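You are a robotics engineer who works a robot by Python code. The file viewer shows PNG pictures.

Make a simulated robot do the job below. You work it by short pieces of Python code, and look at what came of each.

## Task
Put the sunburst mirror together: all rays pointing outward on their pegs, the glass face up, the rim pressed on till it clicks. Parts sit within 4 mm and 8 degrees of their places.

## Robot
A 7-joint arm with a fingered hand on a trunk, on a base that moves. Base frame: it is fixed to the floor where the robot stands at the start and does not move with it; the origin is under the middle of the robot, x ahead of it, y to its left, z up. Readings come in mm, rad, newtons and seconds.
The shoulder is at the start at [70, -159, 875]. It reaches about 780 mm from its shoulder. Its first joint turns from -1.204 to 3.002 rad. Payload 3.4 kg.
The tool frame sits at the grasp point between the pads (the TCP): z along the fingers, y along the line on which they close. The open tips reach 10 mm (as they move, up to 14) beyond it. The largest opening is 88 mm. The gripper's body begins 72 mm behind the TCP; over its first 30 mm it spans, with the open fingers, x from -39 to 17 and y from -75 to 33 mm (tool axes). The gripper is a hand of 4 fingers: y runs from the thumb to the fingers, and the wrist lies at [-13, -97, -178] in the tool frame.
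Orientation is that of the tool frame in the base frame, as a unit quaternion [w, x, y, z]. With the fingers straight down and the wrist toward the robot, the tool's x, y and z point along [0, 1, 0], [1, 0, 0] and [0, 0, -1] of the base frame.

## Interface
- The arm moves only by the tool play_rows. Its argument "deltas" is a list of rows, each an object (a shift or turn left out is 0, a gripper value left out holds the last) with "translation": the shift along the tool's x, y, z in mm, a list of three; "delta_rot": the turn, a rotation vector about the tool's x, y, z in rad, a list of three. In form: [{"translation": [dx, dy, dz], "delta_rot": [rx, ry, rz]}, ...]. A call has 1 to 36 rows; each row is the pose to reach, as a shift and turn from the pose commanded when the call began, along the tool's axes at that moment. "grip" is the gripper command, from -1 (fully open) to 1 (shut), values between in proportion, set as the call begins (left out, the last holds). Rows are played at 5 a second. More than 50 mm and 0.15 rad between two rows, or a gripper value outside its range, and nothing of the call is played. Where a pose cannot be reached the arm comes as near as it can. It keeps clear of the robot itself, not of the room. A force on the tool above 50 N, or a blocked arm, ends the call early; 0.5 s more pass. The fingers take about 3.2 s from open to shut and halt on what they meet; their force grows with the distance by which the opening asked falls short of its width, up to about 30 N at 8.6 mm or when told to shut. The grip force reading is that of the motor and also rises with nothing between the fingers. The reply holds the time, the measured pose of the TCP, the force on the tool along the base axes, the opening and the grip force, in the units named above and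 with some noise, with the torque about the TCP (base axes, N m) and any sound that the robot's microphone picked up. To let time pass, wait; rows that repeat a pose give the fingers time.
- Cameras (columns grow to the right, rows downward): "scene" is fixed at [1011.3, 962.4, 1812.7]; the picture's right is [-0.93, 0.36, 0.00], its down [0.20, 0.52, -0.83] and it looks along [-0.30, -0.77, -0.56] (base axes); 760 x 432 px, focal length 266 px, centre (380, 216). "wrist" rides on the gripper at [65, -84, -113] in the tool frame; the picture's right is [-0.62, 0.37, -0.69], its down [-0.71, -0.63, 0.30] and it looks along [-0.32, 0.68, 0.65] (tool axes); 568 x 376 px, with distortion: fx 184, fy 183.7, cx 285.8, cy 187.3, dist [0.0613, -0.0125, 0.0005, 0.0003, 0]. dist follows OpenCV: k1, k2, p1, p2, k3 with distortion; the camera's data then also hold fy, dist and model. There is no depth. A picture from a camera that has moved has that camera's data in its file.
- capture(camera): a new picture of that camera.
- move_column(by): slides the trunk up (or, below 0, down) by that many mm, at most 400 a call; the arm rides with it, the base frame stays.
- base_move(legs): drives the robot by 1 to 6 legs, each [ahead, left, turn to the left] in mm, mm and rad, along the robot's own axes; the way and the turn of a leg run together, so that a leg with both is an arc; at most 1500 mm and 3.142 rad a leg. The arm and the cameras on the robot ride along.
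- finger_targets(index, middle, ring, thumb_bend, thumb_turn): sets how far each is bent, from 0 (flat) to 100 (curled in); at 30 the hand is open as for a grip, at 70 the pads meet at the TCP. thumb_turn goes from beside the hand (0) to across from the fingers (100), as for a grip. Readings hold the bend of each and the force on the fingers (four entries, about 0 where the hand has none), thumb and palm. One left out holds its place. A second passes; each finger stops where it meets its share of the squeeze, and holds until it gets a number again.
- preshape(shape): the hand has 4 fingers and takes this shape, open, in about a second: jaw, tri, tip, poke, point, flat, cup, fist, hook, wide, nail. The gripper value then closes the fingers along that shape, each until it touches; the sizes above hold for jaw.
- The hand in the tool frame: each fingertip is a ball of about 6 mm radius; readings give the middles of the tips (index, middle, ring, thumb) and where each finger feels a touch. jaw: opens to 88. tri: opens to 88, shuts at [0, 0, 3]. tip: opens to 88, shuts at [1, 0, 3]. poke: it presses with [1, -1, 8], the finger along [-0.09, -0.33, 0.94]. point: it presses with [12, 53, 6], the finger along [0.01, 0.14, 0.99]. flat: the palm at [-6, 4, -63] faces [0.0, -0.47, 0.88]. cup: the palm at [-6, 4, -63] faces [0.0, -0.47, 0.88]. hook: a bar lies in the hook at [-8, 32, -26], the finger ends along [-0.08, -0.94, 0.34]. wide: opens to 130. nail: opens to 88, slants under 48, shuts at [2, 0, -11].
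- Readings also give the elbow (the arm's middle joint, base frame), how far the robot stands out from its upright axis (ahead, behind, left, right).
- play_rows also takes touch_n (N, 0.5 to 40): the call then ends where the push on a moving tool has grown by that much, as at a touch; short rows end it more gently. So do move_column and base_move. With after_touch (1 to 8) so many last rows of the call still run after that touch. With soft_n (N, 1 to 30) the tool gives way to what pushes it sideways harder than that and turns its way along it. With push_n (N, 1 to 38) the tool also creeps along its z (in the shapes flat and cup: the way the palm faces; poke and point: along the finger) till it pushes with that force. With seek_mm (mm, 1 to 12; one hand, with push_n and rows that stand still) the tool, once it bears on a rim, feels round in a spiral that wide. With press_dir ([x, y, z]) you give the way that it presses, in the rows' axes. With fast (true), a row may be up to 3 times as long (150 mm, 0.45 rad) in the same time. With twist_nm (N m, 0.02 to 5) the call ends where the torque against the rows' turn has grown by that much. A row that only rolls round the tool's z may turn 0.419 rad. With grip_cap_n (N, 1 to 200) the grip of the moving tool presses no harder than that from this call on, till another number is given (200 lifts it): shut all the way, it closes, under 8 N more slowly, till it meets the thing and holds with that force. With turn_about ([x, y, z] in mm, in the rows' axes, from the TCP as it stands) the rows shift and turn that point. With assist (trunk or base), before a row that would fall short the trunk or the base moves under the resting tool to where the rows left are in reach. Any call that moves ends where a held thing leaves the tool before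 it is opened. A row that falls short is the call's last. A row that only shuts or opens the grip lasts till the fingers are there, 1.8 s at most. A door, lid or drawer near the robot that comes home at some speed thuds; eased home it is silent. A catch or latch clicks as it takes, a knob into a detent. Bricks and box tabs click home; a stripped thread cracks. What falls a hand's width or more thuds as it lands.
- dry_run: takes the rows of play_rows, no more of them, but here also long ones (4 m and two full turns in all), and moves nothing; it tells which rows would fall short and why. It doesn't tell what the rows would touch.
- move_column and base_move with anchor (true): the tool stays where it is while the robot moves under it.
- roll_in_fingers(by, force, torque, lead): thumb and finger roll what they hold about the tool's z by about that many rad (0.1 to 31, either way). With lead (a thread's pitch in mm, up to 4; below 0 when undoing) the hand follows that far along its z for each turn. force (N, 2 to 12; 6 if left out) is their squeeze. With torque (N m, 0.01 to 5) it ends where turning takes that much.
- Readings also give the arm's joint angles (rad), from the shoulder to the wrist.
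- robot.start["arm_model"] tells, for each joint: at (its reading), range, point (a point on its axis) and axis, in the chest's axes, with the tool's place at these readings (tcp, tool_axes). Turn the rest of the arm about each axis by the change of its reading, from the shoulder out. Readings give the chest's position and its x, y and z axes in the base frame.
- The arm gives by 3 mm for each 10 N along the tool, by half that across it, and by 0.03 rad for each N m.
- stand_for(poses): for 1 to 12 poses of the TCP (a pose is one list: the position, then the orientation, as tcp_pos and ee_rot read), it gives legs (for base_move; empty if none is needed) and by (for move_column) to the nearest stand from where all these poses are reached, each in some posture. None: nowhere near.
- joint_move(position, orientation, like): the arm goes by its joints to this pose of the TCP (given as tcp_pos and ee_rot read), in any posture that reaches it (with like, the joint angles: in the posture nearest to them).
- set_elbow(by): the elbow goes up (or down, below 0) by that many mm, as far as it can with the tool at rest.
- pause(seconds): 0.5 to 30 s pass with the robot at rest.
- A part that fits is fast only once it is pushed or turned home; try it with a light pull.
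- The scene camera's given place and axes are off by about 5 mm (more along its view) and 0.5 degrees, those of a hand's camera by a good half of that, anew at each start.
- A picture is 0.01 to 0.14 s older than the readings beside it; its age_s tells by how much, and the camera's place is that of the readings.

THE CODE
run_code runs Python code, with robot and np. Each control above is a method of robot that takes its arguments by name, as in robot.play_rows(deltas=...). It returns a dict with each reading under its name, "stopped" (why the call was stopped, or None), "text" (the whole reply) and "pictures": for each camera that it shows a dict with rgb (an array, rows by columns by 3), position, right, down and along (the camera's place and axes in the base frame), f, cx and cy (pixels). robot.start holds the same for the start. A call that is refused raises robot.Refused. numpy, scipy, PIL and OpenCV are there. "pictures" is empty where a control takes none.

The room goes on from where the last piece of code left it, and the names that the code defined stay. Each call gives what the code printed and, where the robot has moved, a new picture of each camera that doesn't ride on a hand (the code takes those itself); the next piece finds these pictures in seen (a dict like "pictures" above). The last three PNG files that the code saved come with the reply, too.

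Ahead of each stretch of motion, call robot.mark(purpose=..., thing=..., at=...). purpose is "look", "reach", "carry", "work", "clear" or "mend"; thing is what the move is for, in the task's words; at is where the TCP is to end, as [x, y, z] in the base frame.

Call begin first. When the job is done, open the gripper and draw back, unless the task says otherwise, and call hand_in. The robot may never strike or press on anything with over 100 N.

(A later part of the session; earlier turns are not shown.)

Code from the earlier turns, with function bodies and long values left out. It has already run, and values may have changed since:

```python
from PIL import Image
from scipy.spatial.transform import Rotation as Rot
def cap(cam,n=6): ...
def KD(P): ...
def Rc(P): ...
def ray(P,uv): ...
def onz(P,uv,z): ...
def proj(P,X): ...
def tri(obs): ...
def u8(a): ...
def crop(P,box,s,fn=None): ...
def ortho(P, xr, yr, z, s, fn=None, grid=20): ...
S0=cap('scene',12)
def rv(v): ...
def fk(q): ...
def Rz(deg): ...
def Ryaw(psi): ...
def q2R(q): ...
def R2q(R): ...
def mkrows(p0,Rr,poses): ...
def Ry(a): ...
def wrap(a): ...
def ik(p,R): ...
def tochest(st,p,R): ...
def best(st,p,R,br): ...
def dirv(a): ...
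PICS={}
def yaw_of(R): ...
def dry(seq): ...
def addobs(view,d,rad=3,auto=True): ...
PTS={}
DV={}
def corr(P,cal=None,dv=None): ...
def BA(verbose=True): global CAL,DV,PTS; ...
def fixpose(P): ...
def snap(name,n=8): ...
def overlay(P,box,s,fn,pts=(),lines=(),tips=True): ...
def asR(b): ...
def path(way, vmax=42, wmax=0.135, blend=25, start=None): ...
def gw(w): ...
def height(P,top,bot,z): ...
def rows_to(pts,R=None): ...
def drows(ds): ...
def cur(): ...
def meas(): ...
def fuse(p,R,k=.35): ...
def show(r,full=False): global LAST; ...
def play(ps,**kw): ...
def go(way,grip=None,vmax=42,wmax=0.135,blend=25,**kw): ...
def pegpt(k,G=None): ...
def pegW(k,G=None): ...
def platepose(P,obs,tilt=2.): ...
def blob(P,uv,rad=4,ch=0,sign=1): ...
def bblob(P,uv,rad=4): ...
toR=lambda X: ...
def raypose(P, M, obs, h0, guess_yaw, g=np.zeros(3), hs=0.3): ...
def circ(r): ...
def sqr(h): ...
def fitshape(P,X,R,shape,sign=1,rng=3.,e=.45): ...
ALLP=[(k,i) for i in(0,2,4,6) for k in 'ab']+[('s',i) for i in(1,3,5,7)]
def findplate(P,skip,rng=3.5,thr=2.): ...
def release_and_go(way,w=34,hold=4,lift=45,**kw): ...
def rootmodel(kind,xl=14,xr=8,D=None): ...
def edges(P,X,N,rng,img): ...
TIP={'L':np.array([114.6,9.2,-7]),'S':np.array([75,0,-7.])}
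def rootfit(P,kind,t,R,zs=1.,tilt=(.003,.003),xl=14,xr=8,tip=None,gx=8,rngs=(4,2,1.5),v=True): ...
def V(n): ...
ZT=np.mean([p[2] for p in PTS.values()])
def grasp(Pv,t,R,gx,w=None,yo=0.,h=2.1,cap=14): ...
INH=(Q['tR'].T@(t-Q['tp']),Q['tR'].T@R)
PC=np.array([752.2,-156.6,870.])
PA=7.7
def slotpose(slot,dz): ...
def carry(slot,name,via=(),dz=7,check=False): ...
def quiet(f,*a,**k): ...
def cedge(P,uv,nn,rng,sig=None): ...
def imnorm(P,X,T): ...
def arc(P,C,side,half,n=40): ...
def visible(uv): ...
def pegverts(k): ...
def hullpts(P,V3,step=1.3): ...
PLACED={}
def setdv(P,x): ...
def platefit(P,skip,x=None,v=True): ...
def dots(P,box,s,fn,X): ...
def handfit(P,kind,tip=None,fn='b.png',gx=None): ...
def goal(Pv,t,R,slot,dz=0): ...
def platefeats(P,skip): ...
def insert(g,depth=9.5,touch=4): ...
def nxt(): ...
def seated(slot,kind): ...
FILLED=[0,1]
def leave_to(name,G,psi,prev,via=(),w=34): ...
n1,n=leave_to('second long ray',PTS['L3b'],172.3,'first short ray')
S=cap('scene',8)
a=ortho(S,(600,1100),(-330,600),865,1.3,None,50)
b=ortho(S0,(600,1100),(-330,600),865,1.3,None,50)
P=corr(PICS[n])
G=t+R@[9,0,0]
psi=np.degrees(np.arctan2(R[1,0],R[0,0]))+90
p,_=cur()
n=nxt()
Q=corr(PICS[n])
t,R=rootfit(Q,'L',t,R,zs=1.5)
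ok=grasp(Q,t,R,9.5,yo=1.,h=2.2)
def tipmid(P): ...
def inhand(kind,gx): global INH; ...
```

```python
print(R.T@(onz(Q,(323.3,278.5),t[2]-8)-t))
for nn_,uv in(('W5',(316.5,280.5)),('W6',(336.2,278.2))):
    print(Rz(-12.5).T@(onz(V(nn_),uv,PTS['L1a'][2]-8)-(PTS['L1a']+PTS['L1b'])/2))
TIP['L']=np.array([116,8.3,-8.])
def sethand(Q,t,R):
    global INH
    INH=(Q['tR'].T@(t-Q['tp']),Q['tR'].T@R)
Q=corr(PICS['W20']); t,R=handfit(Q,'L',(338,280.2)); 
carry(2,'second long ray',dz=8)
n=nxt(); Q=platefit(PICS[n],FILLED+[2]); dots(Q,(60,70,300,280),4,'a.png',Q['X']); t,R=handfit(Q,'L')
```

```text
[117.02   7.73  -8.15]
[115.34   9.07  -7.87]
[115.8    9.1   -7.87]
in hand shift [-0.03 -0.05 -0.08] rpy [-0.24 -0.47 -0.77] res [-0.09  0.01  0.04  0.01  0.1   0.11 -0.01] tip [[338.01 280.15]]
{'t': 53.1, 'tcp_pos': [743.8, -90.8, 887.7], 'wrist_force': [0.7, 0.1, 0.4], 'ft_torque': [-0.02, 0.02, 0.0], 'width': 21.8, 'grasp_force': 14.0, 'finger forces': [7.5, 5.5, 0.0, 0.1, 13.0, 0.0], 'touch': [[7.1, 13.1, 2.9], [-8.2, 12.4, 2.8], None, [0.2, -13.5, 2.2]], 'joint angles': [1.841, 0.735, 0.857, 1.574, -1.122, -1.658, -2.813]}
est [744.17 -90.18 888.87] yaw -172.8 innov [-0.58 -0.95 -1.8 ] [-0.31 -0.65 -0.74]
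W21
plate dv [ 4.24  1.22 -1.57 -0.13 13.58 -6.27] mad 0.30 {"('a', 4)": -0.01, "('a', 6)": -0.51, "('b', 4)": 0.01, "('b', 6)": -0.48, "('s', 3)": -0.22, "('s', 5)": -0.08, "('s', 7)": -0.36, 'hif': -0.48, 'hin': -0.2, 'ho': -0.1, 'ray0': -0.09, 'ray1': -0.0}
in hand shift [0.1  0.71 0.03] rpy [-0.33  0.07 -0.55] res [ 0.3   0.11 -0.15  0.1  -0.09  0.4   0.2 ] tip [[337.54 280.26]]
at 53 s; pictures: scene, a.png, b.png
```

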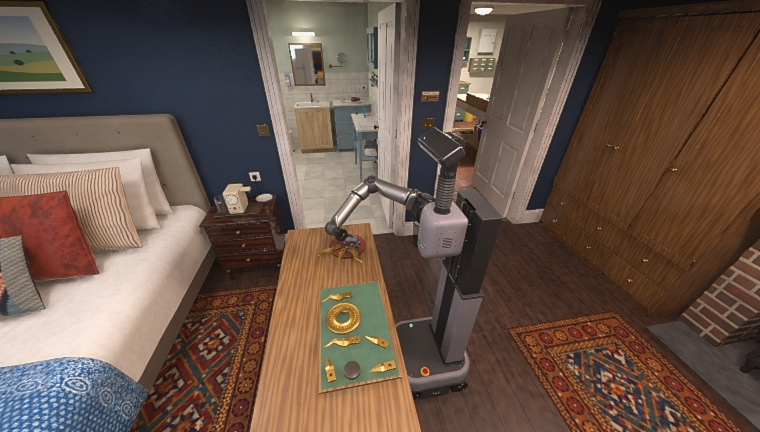

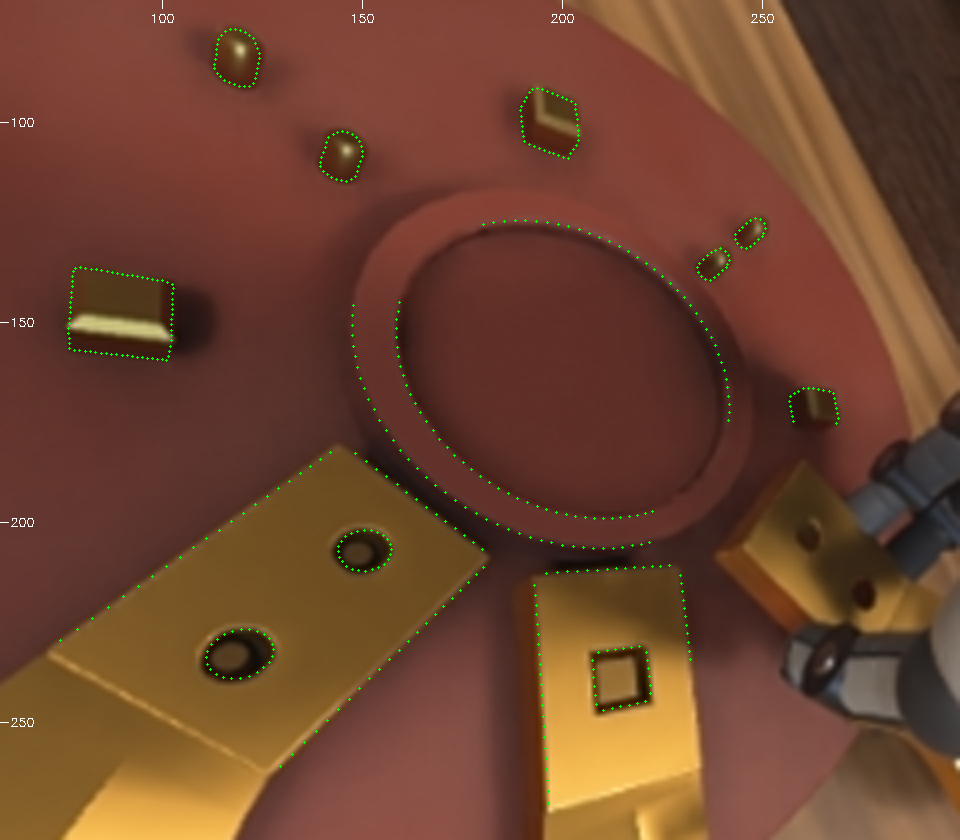

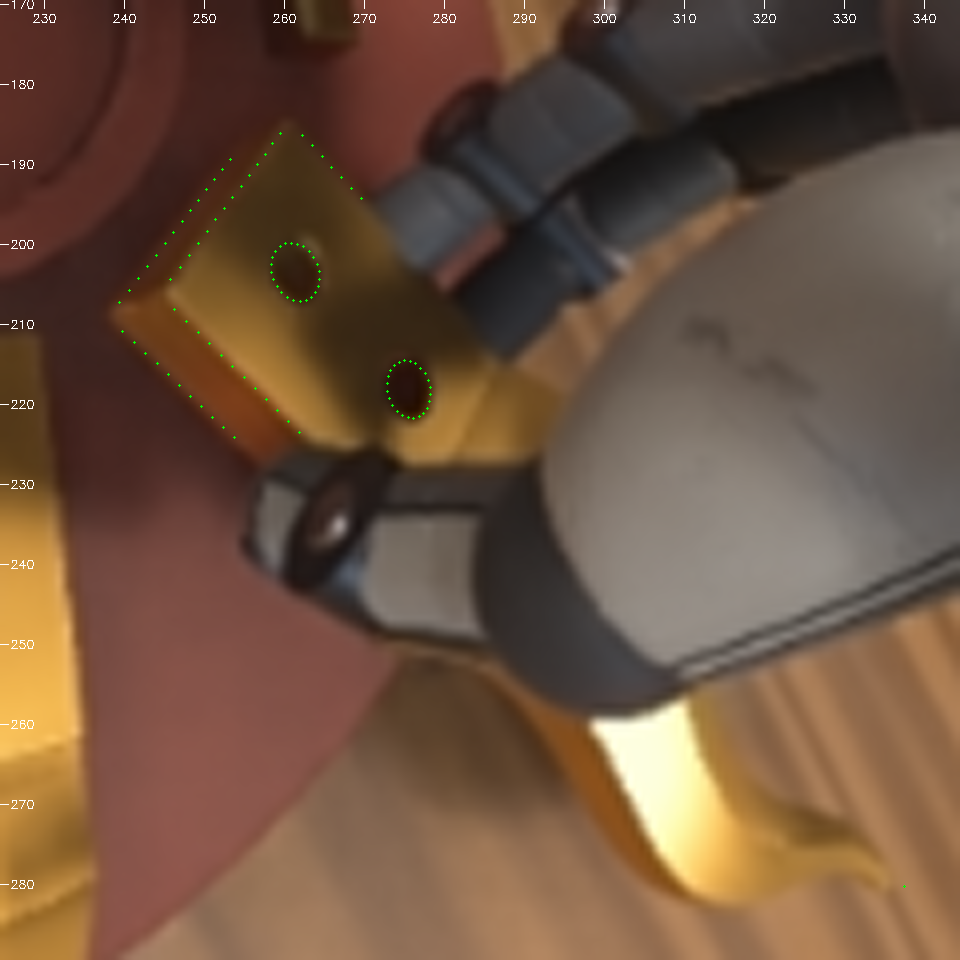

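```python
def goal(Pv,t,R,slot,dz=0):
    D=rv([*(Pv['dv'][3:5]/1000*.8),0])@Rz(PA+45*slot)@R.T; tgt=pegW(('s',slot))+[0,0,dz]
    d=tgt+D@(Pv['tp']-(t+R@[0,0,-9]))-Pv['tp']; p,Rr=cur(); print('move',d,np.degrees(Rot.from_matrix(D).as_rotvec()))
    return p+d,D@Rr
t,R=handfit(Q,'L',(336.5,280.3)); print(tipmid(Q),Q['tR'].T@(t-Q['tp'])); g=goal(Q,t,R,2); sethand(Q,t,R)
insert(g); t,R=seated(2,'L')
```

```text
in hand shift [0.19 0.66 0.11] rpy [-0.37  0.64 -0.57] res [ 0.41  0.07 -0.09  0.08 -0.1   0.3   0.22] tip [[336.56 280.27]]
-0.27500000000000036 [7.57 0.87 2.39]
move [-2.56 -1.52 -5.92] [0.69 0.34 0.93]
{'t': 55.0, 'tcp_pos': [740.9, -91.7, 873.4], 'wrist_force': [1.4, -0.2, 3.4], 'ft_torque': [0.02, -0.04, -0.01], 'width': 21.7, 'grasp_force': 14.5, 'finger forces': [7.0, 5.5, 0.1, 0.0, 15.1, 0.1], 'touch': [[7.1, 13.0, 2.9], [-8.3, 12.0, 3.0], None, [0.2, -15.2, 3.1]], 'joint angles': [1.817, 0.735, 0.843, 1.569, -1.136, -1.63, -2.841]}
est [741.36 -91.7  873.43] yaw -171.8 innov [-0.71  0.   -0.05] [ 0.22 -1.23  1.84]
W22
in hand shift [0.17 0.02 0.01] rpy [ 0.19 -0.09  0.64] res [ 0.11  0.22  0.09 -0.09 -0.16 -0.45  0.  ] tip [[336.88 279.16]]
ray minus peg [-0.59  0.14  1.37] dir 0.7292085932174075
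at 55 s; pictures: scene, b.png, a.png
```

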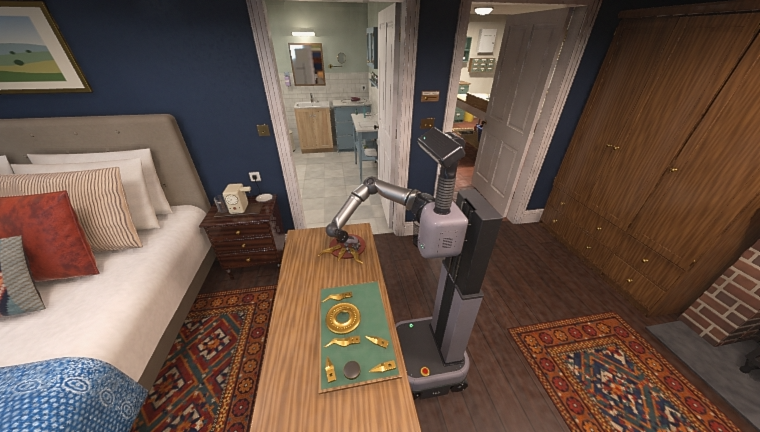

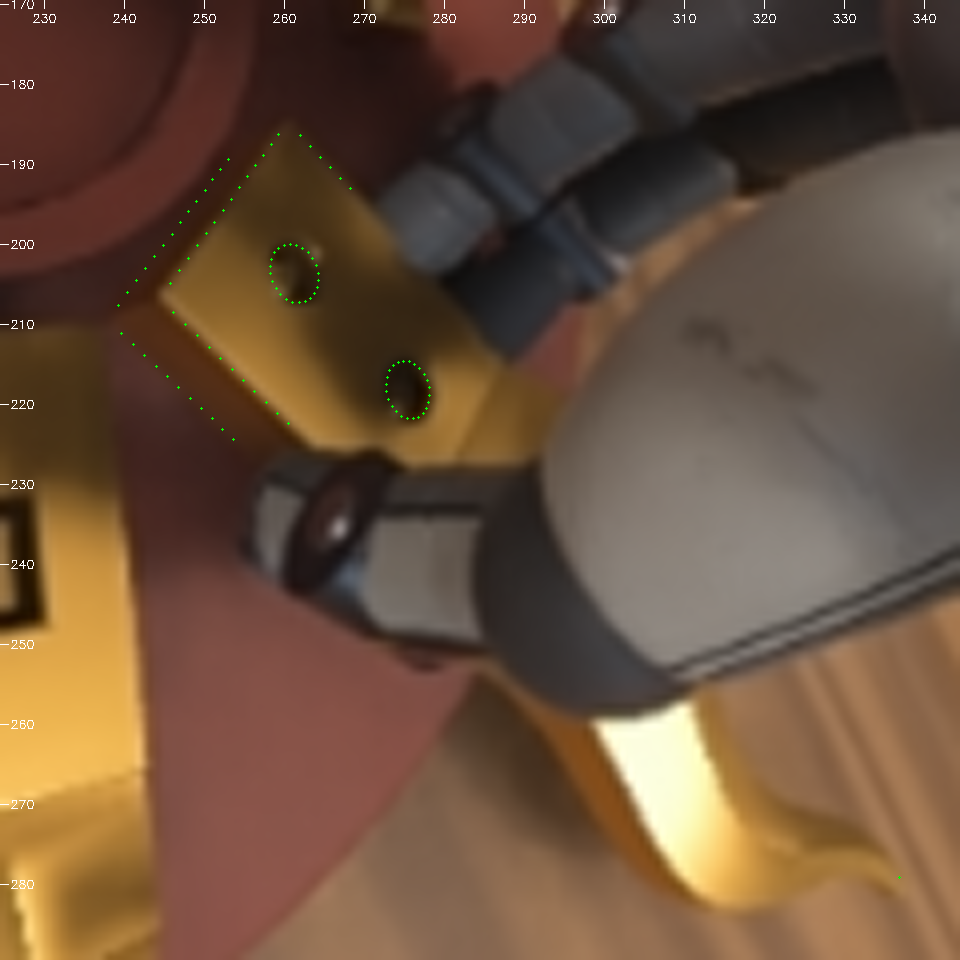

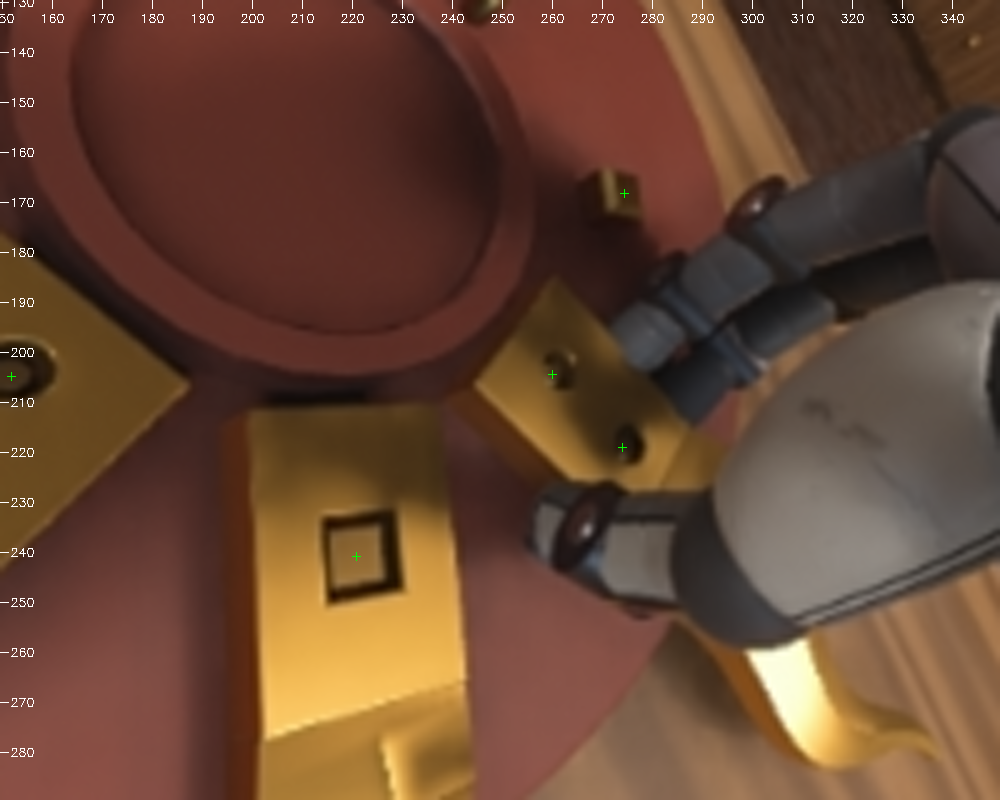

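```python
FILLED=[0,1,2]
def register(n1,slot,fn='b.png'):
    Q=platefit(PICS[n1],FILLED,v=False); PLACED[slot]=rootfit(Q,'LS'[slot%2],pegW(('s',slot))+[0,0,1],Rz(PA+45*slot),zs=.05,rngs=(1.5,1.2)); print('vs peg',PLACED[slot][0]-pegW(('s',slot)),'dv',Q['dv'])
    overlay(Q,(110,110,350,300),4,fn,pts=[pegW(k) for k in ALLP],tips=False)
def hover(n,kind,t,th):
    Q=corr(PICS[n]); t,R=rootfit(Q,kind,t,Rz(th),zs=1.5); p,_,_=rootmodel(kind); dots(Q,(170,130,350,300),5,'a.png',np.vstack([t+p@R.T,t+R@TIP[kind]])); return Q,t,R
n1,n=leave_to('third long ray',PTS['L2b'],81.4,'second long ray')
register(n1,2); Q,t,R=hover(n,'L',(PTS['L2a']+PTS['L2b'])/2,-8.6)
```

```text
{'t': 58.0, 'tcp_pos': [739.6, -92.8, 896.1], 'wrist_force': [0.0, -0.1, -0.4], 'ft_torque': [0.0, 0.01, -0.02], 'width': 35.0, 'grasp_force': 0.1, 'finger forces': [0.0, 0.0, 0.1, 0.0, 0.1, 0.0], 'joint angles': [1.874, 0.754, 0.843, 1.6, -1.115, -1.67, -2.834]}
est [740.75 -92.09 895.67] yaw -171.8 innov [-1.76 -1.1   0.67] [-0.07  2.08  1.12]
W23
{'t': 61.8, 'tcp_pos': [853.4, 177.2, 892.9], 'wrist_force': [-0.2, 0.7, -0.1], 'ft_torque': [0.02, 0.01, -0.02], 'width': 35.0, 'grasp_force': 0.1, 'finger forces': [0.1, 0.1, 0.1, 0.1, 0.0, 0.1], 'joint angles': [1.866, 0.368, 0.862, 1.588, -0.559, -0.546, -1.115]}
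est [852.47 177.95 892.97] yaw 81.4 innov [ 1.44 -1.16 -0.1 ] [-3.99  0.3  -2.06]
W24
root [743.6  -97.88 871.  ] dir 98.30 roll,pitch [ 0.08 -0.03] edge res [-0.04 -0.12  0.02  0.18  0.33] in tool [ 6.95 -0.81 24.89]
vs peg [-0.69  0.25  1.  ] dv [ 3.85  0.73 -1.42  0.74 13.67 -6.04]
root [843.12 180.18 870.38] dir -8.50 roll,pitch [-0.02 -0.01] edge res [-0.05  0.05  0.    0.   -0.05] in tool [10.63  1.5  22.51]
at 62 s; pictures: scene, b.png, a.png
```

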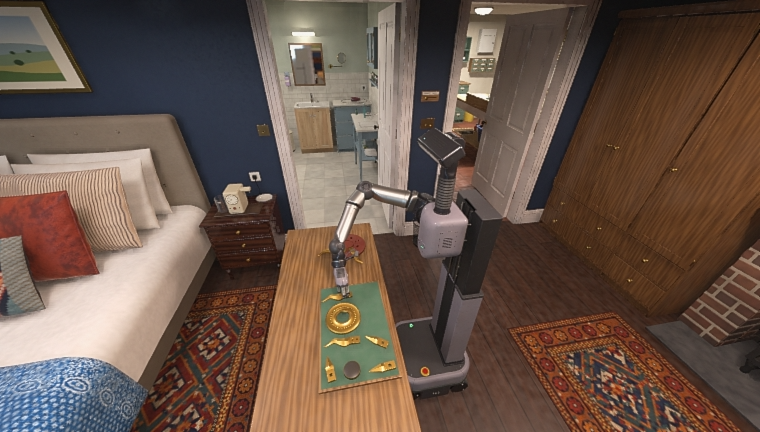

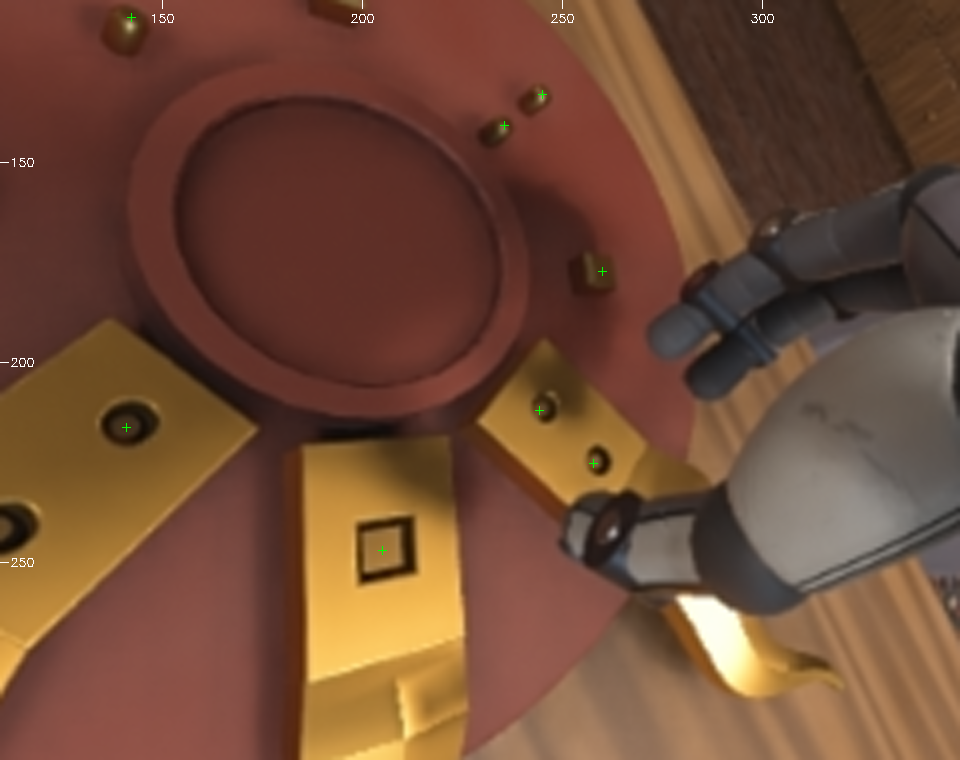

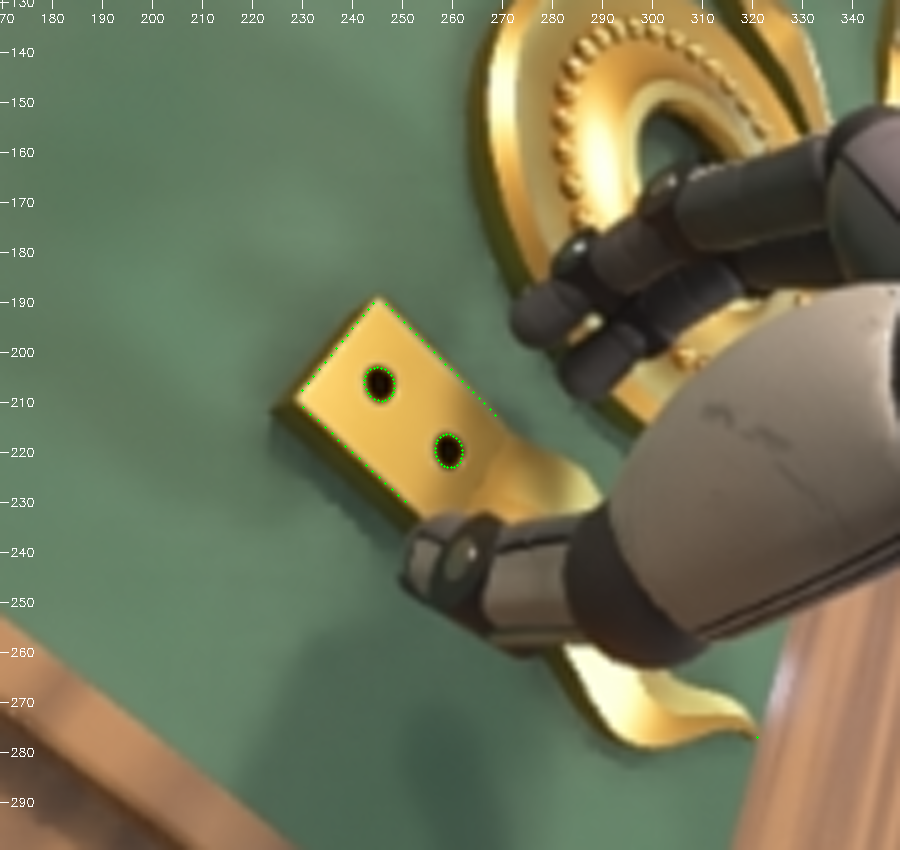

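```python
ok=grasp(Q,t,R,9.3,yo=1.,h=2.2); print(ok)
if ok:
    inhand('L',9.3); carry(6,'third long ray',dz=8)
    n=nxt(); Q=platefit(PICS[n],FILLED+[6]); dots(Q,(60,70,300,280),4,'a.png',Q['X']); t,R=handfit(Q,'L')
```

```text
move [ -1.23   0.61 -20.32]
{'t': 63.5, 'tcp_pos': [853.4, 177.6, 872.5], 'wrist_force': [1.0, -0.3, -0.2], 'ft_torque': [0.0, -0.03, 0.02], 'width': 34.9, 'grasp_force': 0.0, 'finger forces': [0.0, 0.0, 0.0, 0.1, 0.0, 0.0], 'joint angles': [1.808, 0.363, 0.864, 1.564, -0.564, -0.522, -1.148]}
est [851.99 178.23 872.59] yaw 81.4 innov [ 2.16 -0.97 -0.14] [-2.22 -2.16 -8.16]
{'t': 65.1, 'tcp_pos': [853.4, 178.1, 872.4], 'wrist_force': [0.2, -0.1, 1.3], 'mean force': [0.05, -0.23, 1.5], 'ft_torque': [0.03, 0.0, -0.01], 'width': 20.4, 'grasp_force': 14.5, 'finger forces': [6.3, 6.7, 0.0, 0.0, 13.8, 0.0], 'touch': [[7.0, 12.0, 2.8], [-7.5, 11.7, 2.8], None, [0.8, -13.4, 2.5]], 'joint angles': [1.808, 0.361, 0.864, 1.562, -0.564, -0.52, -1.148]}
est [852.49 178.18 872.53] yaw 81.3 innov [ 1.41 -0.13 -0.19] [-1.33 -1.3  -4.9 ]
True
W25
root [843.23 180.05 870.27] dir -9.32 roll,pitch [-0.02 -0.04] edge res [-0.06  0.1   0.    0.08  0.05] in tool [10.35  0.36  2.11]
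tipmid -1.1000000000000005
in hand shift [ 0.05  0.02 -0.06] rpy [ 0.11 -0.43 -0.16] res [ 0.11 -0.01  0.09  0.1   0.12 -0.23  0.29] tip [[336.7  280.43]]
{'t': 68.8, 'tcp_pos': [759.1, -225.7, 887.8], 'wrist_force': [-1.3, 0.3, -0.3], 'ft_torque': [-0.02, 0.01, -0.03], 'width': 20.8, 'grasp_force': 14.3, 'finger forces': [6.6, 6.9, 0.0, 0.1, 13.4, 0.0], 'touch': [[7.3, 11.9, 3.4], [-7.6, 11.0, 3.1], None, [1.0, -13.9, 2.4]], 'joint angles': [2.667, 1.087, -0.215, 1.806, -0.595, -0.201, -0.756]}
est [ 760.47 -225.48  888.66] yaw 8.2 innov [-2.11 -0.34 -1.33] [ 1.25  1.23 -0.32]
W26
plate dv [  0.06   2.63   0.   -11.57  -0.96  -6.56] mad 0.19 {"('a', 4)": -0.44, "('b', 4)": -0.22, "('s', 3)": -0.22, "('s', 5)": -0.07, "('s', 7)": -0.28, 'hif': -0.1, 'hin': -0.19, 'ho': -0.13, 'ray0': -0.09, 'ray1': -0.0, 'ray2': 0.05}
in hand shift [ 0.1   0.18 -0.07] rpy [-0.17 -0.36 -1.74] res [ 0.1  -0.01  0.    0.   -0.   -0.51  0.5 ] tip [[336.02 283.37]]
at 69 s; pictures: scene, c.png, a.png, b.png
```

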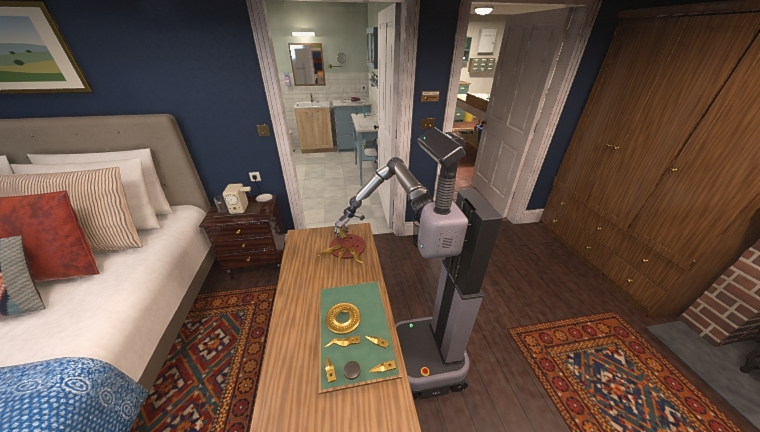

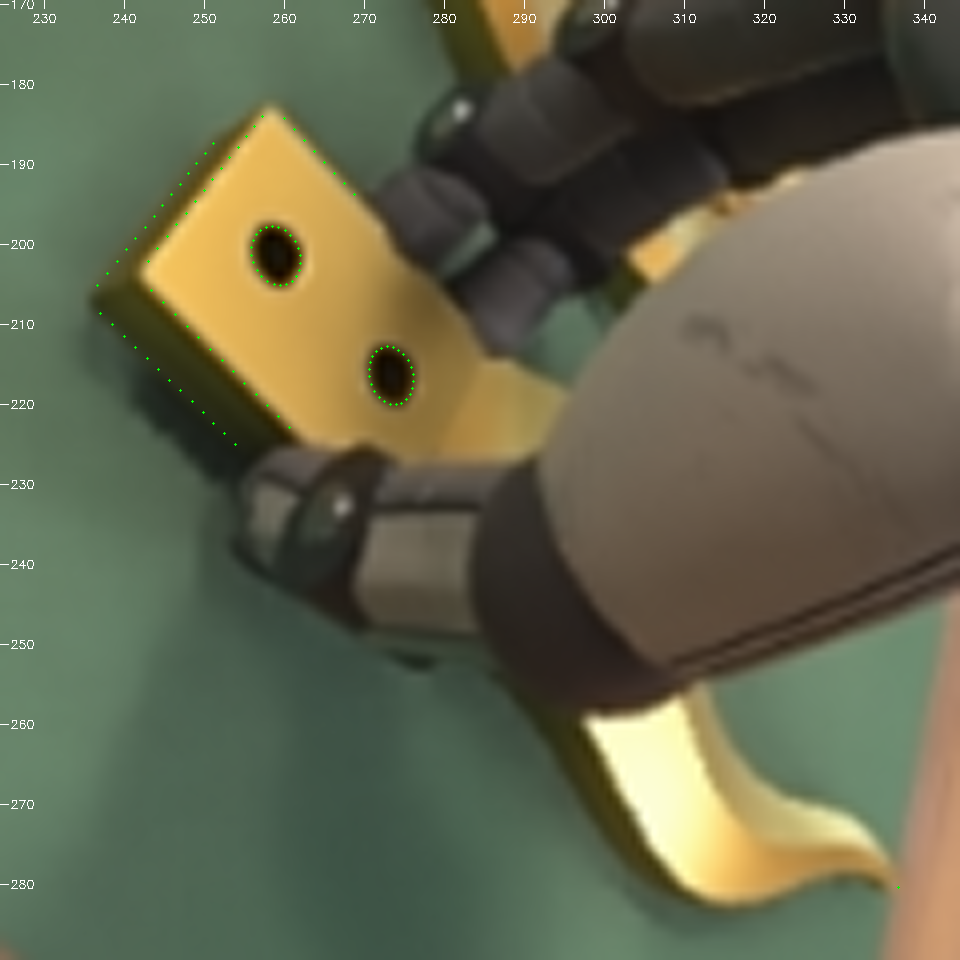

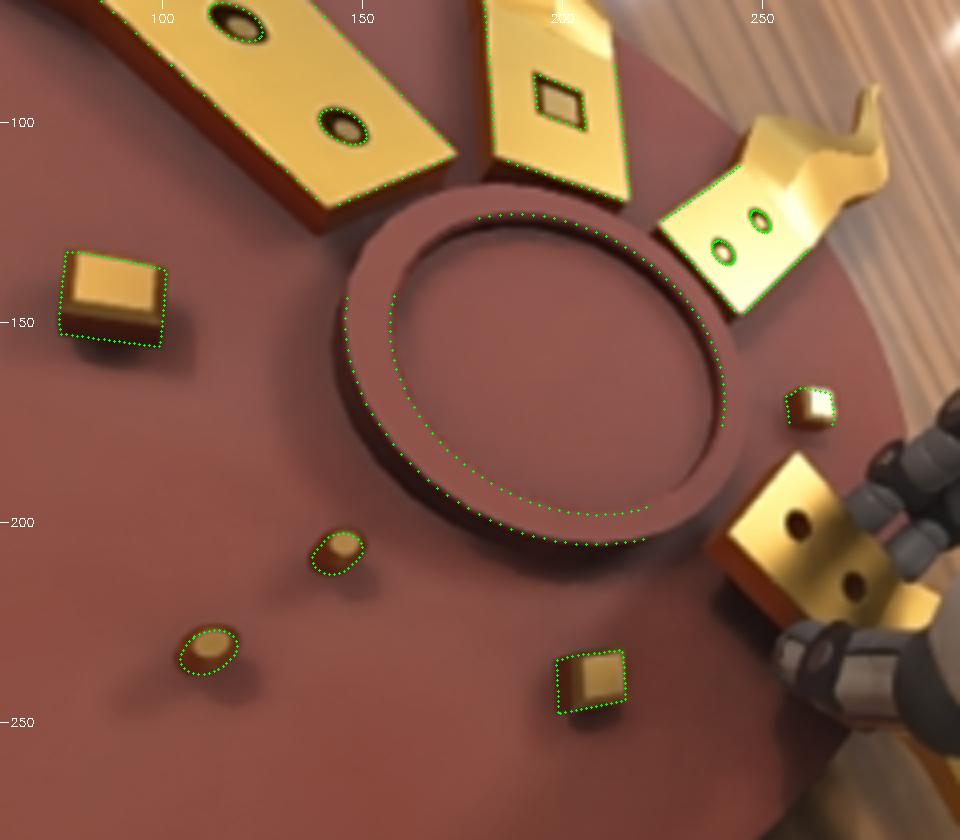

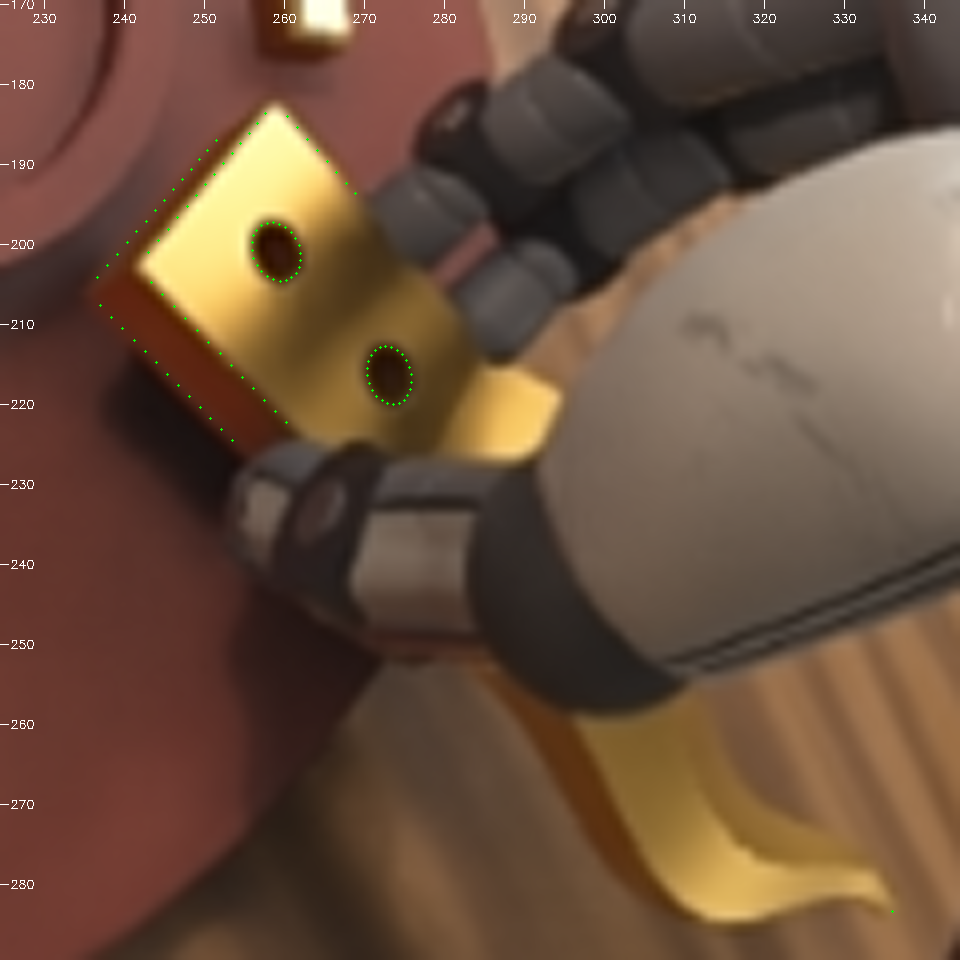

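```python
t,R=handfit(Q,'L',(335.8,283.2)); print(tipmid(Q),Q['tR'].T@(t-Q['tp'])); g=goal(Q,t,R,6); sethand(Q,t,R)
insert(g); t,R=seated(6,'L')
Q=V('W18'); tS2,RS2=rootfit(Q,'S',[782,441,ZT],Rz(-50),zs=.5,xl=17,xr=17)
G=tS2+RS2@[6,0,0]; psi=np.degrees(np.arctan2(RS2[1,0],RS2[0,0]))+90; p,R=cur(); q=PC+65*dirv(PA-45)
dry([(p+[0,0,45],R),([*G[:2],920],psi),([*G[:2],870],psi),([*G[:2],920],psi),([*q[:2],920],PA+45),([*q[:2],870],PA+45)])
```

```text
in hand shift [ 0.08  0.2  -0.04] rpy [-0.22 -0.23 -1.66] res [ 0.13  0.    0.   -0.   -0.01 -0.51  0.5 ] tip [[335.81 283.2 ]]
-1.2000000000000002 [10.54  0.47  2.15]
move [ 2.48 -0.46 -7.25] [ 0.32 -0.24  1.99]
{'t': 70.7, 'tcp_pos': [761.0, -224.9, 874.0], 'wrist_force': [-0.3, 0.2, 3.2], 'ft_torque': [-0.02, 0.07, 0.01], 'width': 20.1, 'grasp_force': 14.1, 'finger forces': [6.4, 6.8, 0.0, 0.1, 16.7, 0.0], 'touch': [[6.4, 12.1, 3.5], [-7.8, 13.1, 3.2], None, [0.5, -16.5, 3.1]], 'joint angles': [2.58, 1.147, -0.126, 1.759, -0.614, -0.229, -0.803]}
est [ 762.27 -225.58  872.64] yaw 10.2 innov [-1.96  1.04  2.09] [3.9  0.04 1.99]
W27
in hand shift [-0.63 -0.3   0.06] rpy [-0.19  0.36  2.62] res [ 0.    0.01 -0.13 -0.05 -0.09 -0.36  0.27] tip [[335.87 278.74]]
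ray minus peg [-0.15  0.36  2.27] dir -357.3358690793235
root [781.82 439.4  870.39] dir -44.20 roll,pitch [0.09 0.02] edge res [-0.05 -0.1  -0.06 -0.15] in tool [-185.33   10.95   17.68]
every row is in reach
at 71 s; pictures: scene, b.png, a.png
```

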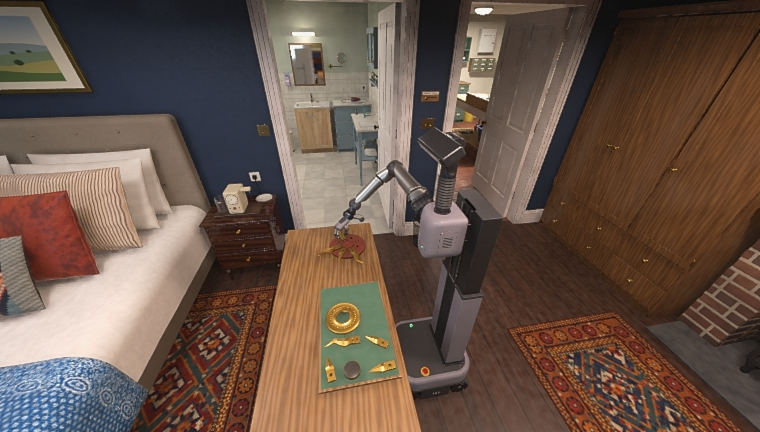

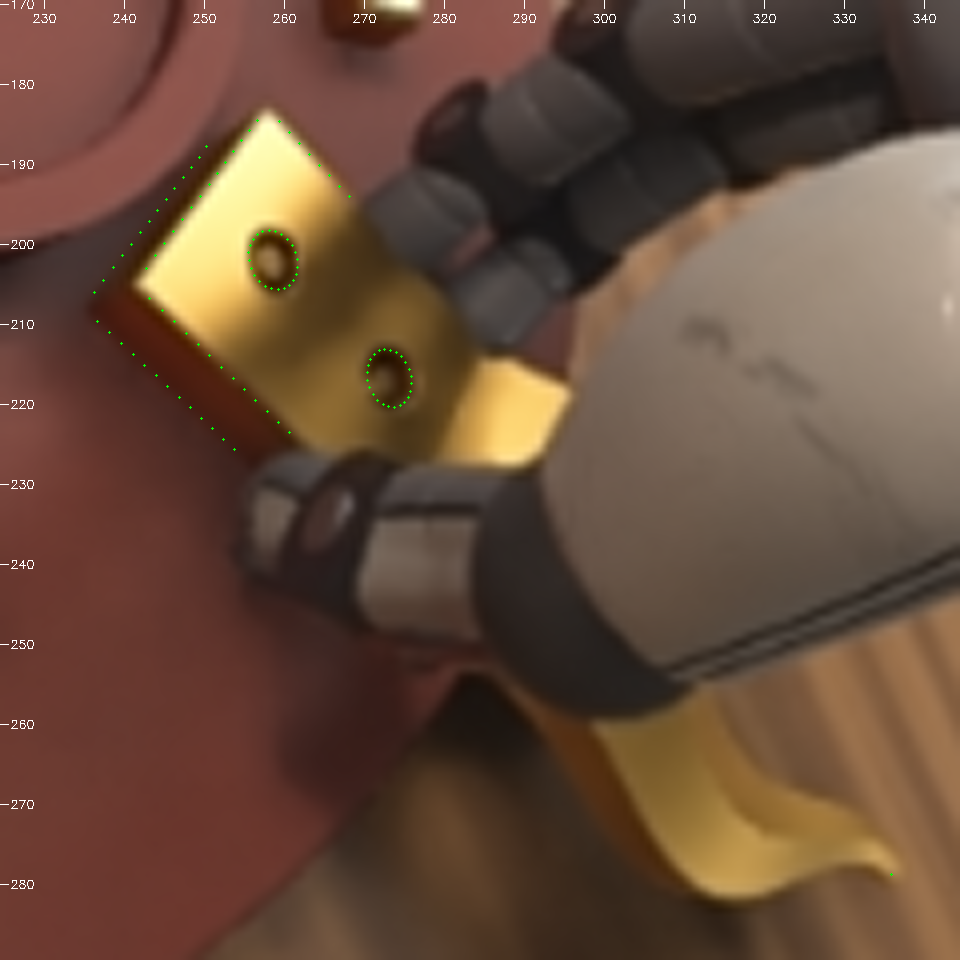

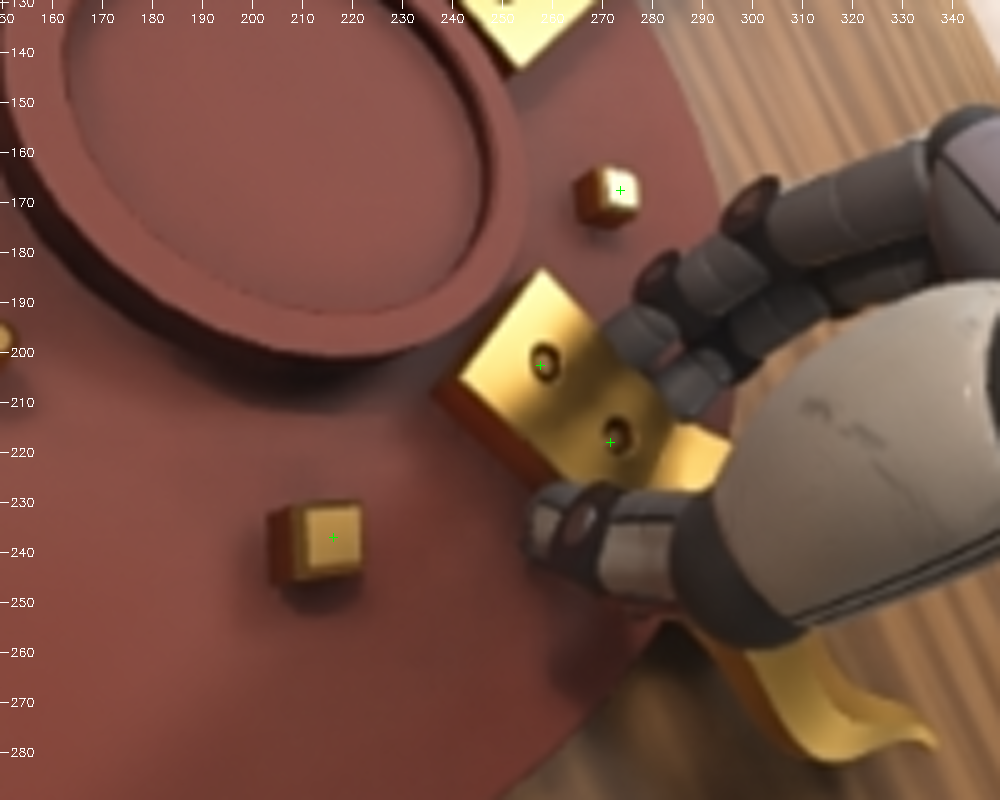

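```python
FILLED=[0,1,2,6]
n1,n=leave_to('second short ray',G,psi,'third long ray')
register(n1,6); Q,t,R=hover(n,'S',tS2,psi-90)
ortho(Q,(720,1080),(330,600),872,3,'c.png',20)
```

```text
{'t': 73.5, 'tcp_pos': [762.7, -225.7, 892.6], 'wrist_force': [-1.2, -0.4, -0.3], 'ft_torque': [0.0, 0.0, -0.02], 'width': 34.8, 'grasp_force': 0.0, 'finger forces': [0.0, 0.0, 0.1, 0.0, 0.0, 0.0], 'joint angles': [2.663, 1.114, -0.178, 1.782, -0.602, -0.253, -0.784]}
est [ 762.42 -225.62  893.93] yaw 10.3 innov [ 0.43 -0.12 -2.04] [2.09 2.84 1.2 ]
W28
{'t': 79.7, 'tcp_pos': [787.5, 435.0, 891.0], 'wrist_force': [-0.2, 0.5, 0.0], 'ft_torque': [0.0, -0.01, 0.03], 'width': 34.8, 'grasp_force': 0.2, 'finger forces': [0.0, 0.1, 0.0, 0.0, 0.0, 0.1], 'joint angles': [1.796, -0.302, 1.096, 1.553, 1.124, 0.665, -1.93]}
est [786.61 435.14 892.3 ] yaw 45.9 innov [ 1.38 -0.22 -2.  ] [-2.95  3.36  2.6 ]
W29
root [ 760.55 -214.85  871.  ] dir -79.69 roll,pitch [-0.05 -0.03] edge res [-0.02 -0.14  0.12  0.24  0.34] in tool [ 9.44 -1.39 21.59]
vs peg [0.45 0.22 1.  ] dv [ 1.    3.63 -0.49 -9.63 -0.6  -7.82]
root [782.33 443.87 869.15] dir -44.94 roll,pitch [-0.01 -0.01] edge res [ 0.04 -0.    0.05  0.1 ] in tool [ 9.87  2.86 21.85]
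at 80 s; pictures: scene, b.png, a.png, c.png
```

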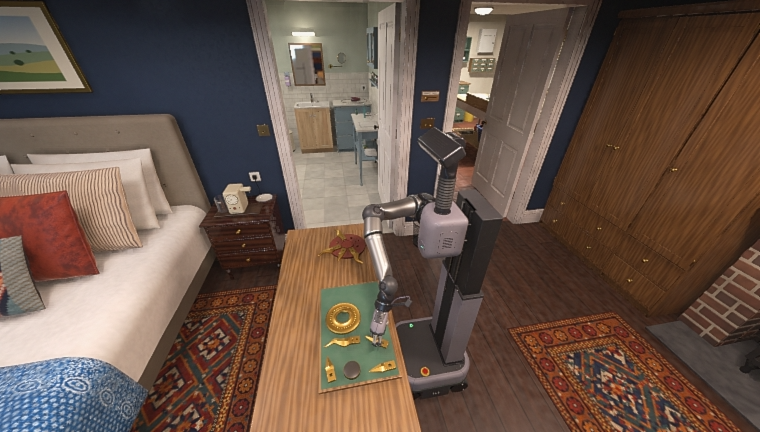

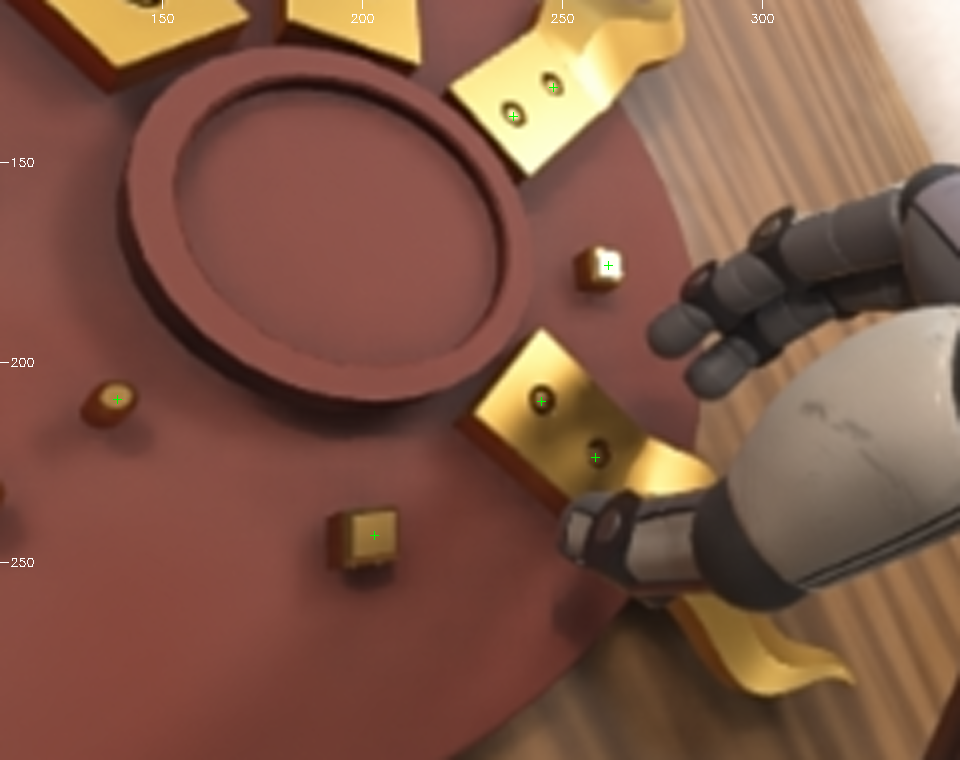

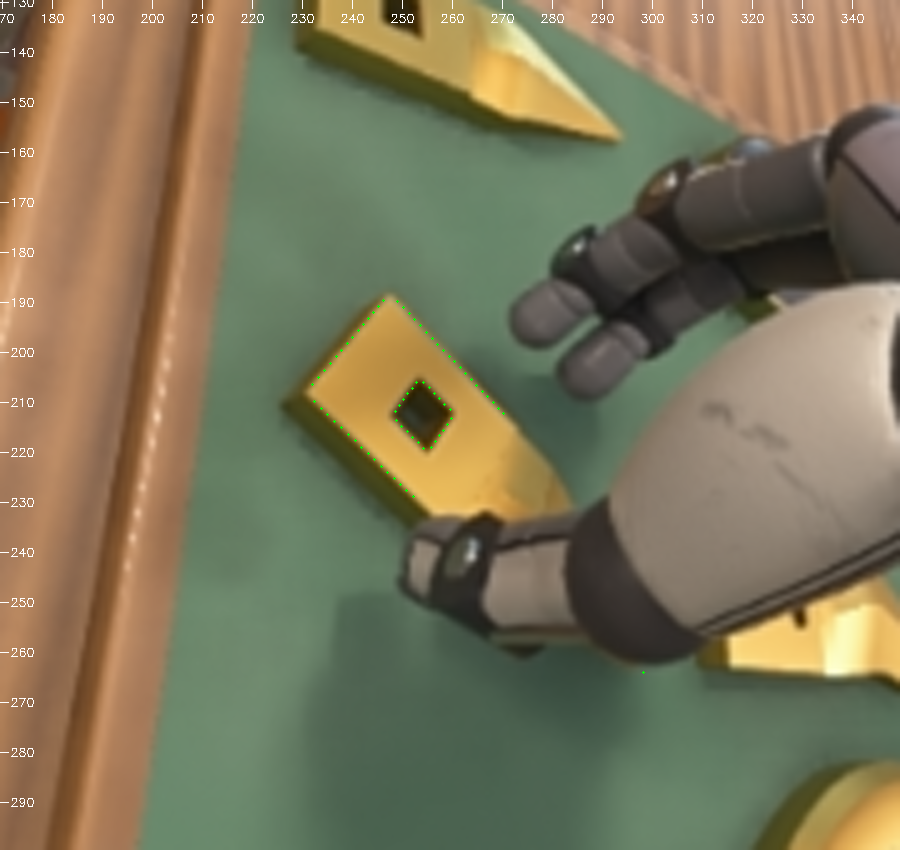

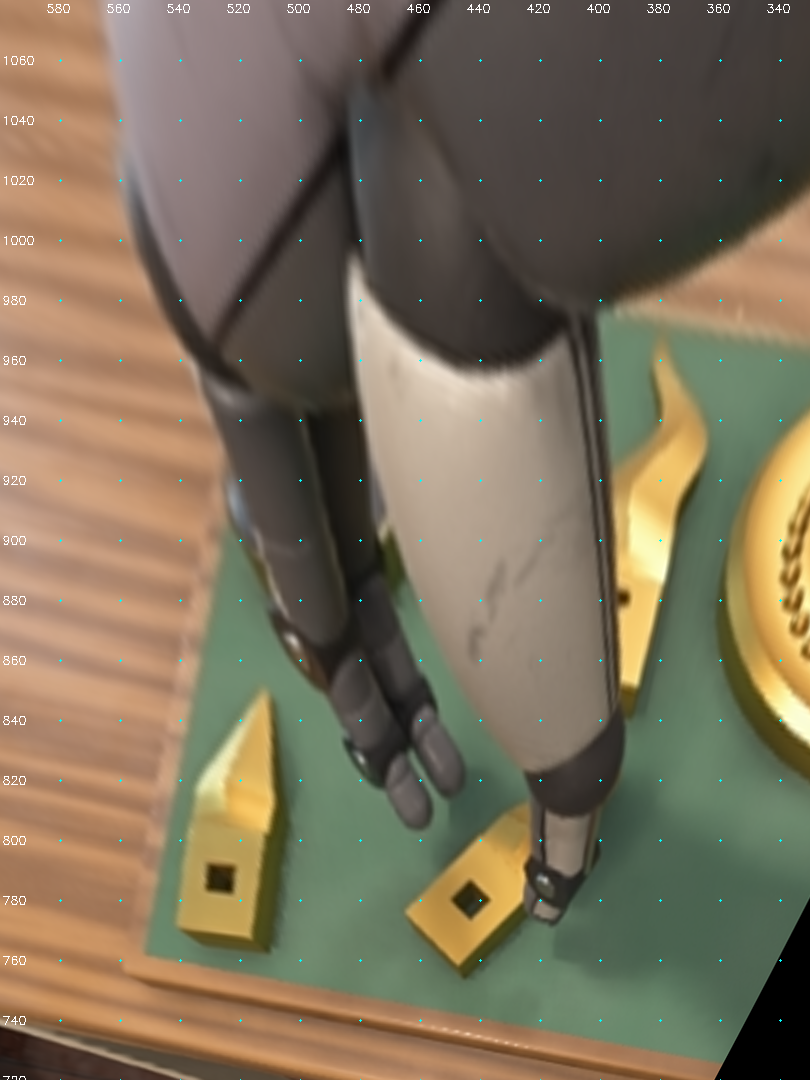

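```python
tS3,RS3=rootfit(Q,'S',[789,530,t[2]],Rz(-3),zs=.2,xl=17,xr=17)
ok=grasp(Q,t,R,7,yo=1.,h=2.3); print(ok)
if ok:
    inhand('S',7); carry(7,'',check=True)
```

```text
root [789.79 529.   869.13] dir -7.38 roll,pitch [0.05 0.07] edge res [ 0.14 -0.   -0.05 -0.  ] in tool [63.72 69.22 21.65]
move [ -0.92   3.21 -19.55]
{'t': 81.2, 'tcp_pos': [785.9, 438.7, 873.1], 'wrist_force': [-0.1, 0.2, -0.9], 'ft_torque': [0.0, 0.01, 0.01], 'width': 34.8, 'grasp_force': 0.1, 'finger forces': [0.0, 0.0, 0.1, 0.1, 0.1, 0.1], 'joint angles': [1.7, -0.302, 1.107, 1.534, 1.019, 0.714, -1.901]}
est [785.76 438.48 872.87] yaw 45.0 innov [0.22 0.34 0.35] [-0.47 -7.21  1.58]
{'t': 82.9, 'tcp_pos': [785.8, 437.8, 871.5], 'wrist_force': [-0.8, -0.1, 0.6], 'mean force': [-0.03, -0.02, 0.25], 'ft_torque': [-0.03, -0.02, 0.01], 'width': 19.6, 'grasp_force': 14.1, 'finger forces': [7.1, 6.2, 0.0, 0.0, 13.2, 0.0], 'touch': [[8.3, 12.5, 2.8], [-7.0, 12.2, 2.8], None, [1.3, -13.2, 1.5]], 'joint angles': [1.7, -0.3, 1.107, 1.539, 1.014, 0.716, -1.897]}
est [785.77 438.24 872.39] yaw 45.0 innov [ 0.04 -0.68 -1.37] [-0.28 -4.33  0.95]
True
W30
root [781.27 442.31 869.1 ] dir -43.21 roll,pitch [-0.02 -0.  ] edge res [0.   0.05 0.04 0.1 ] in tool [ 6.41 -0.02  2.36]
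tipmid -1.4750000000000005
in hand shift [-0.01 -0.02 -0.01] rpy [ 0.03 -0.07  0.05] res [ 0.    0.05  0.01  0.   -0.09  0.2 ] tip [[314.6  264.83]]
every row is in reach
at 83 s; pictures: scene, c.png
```

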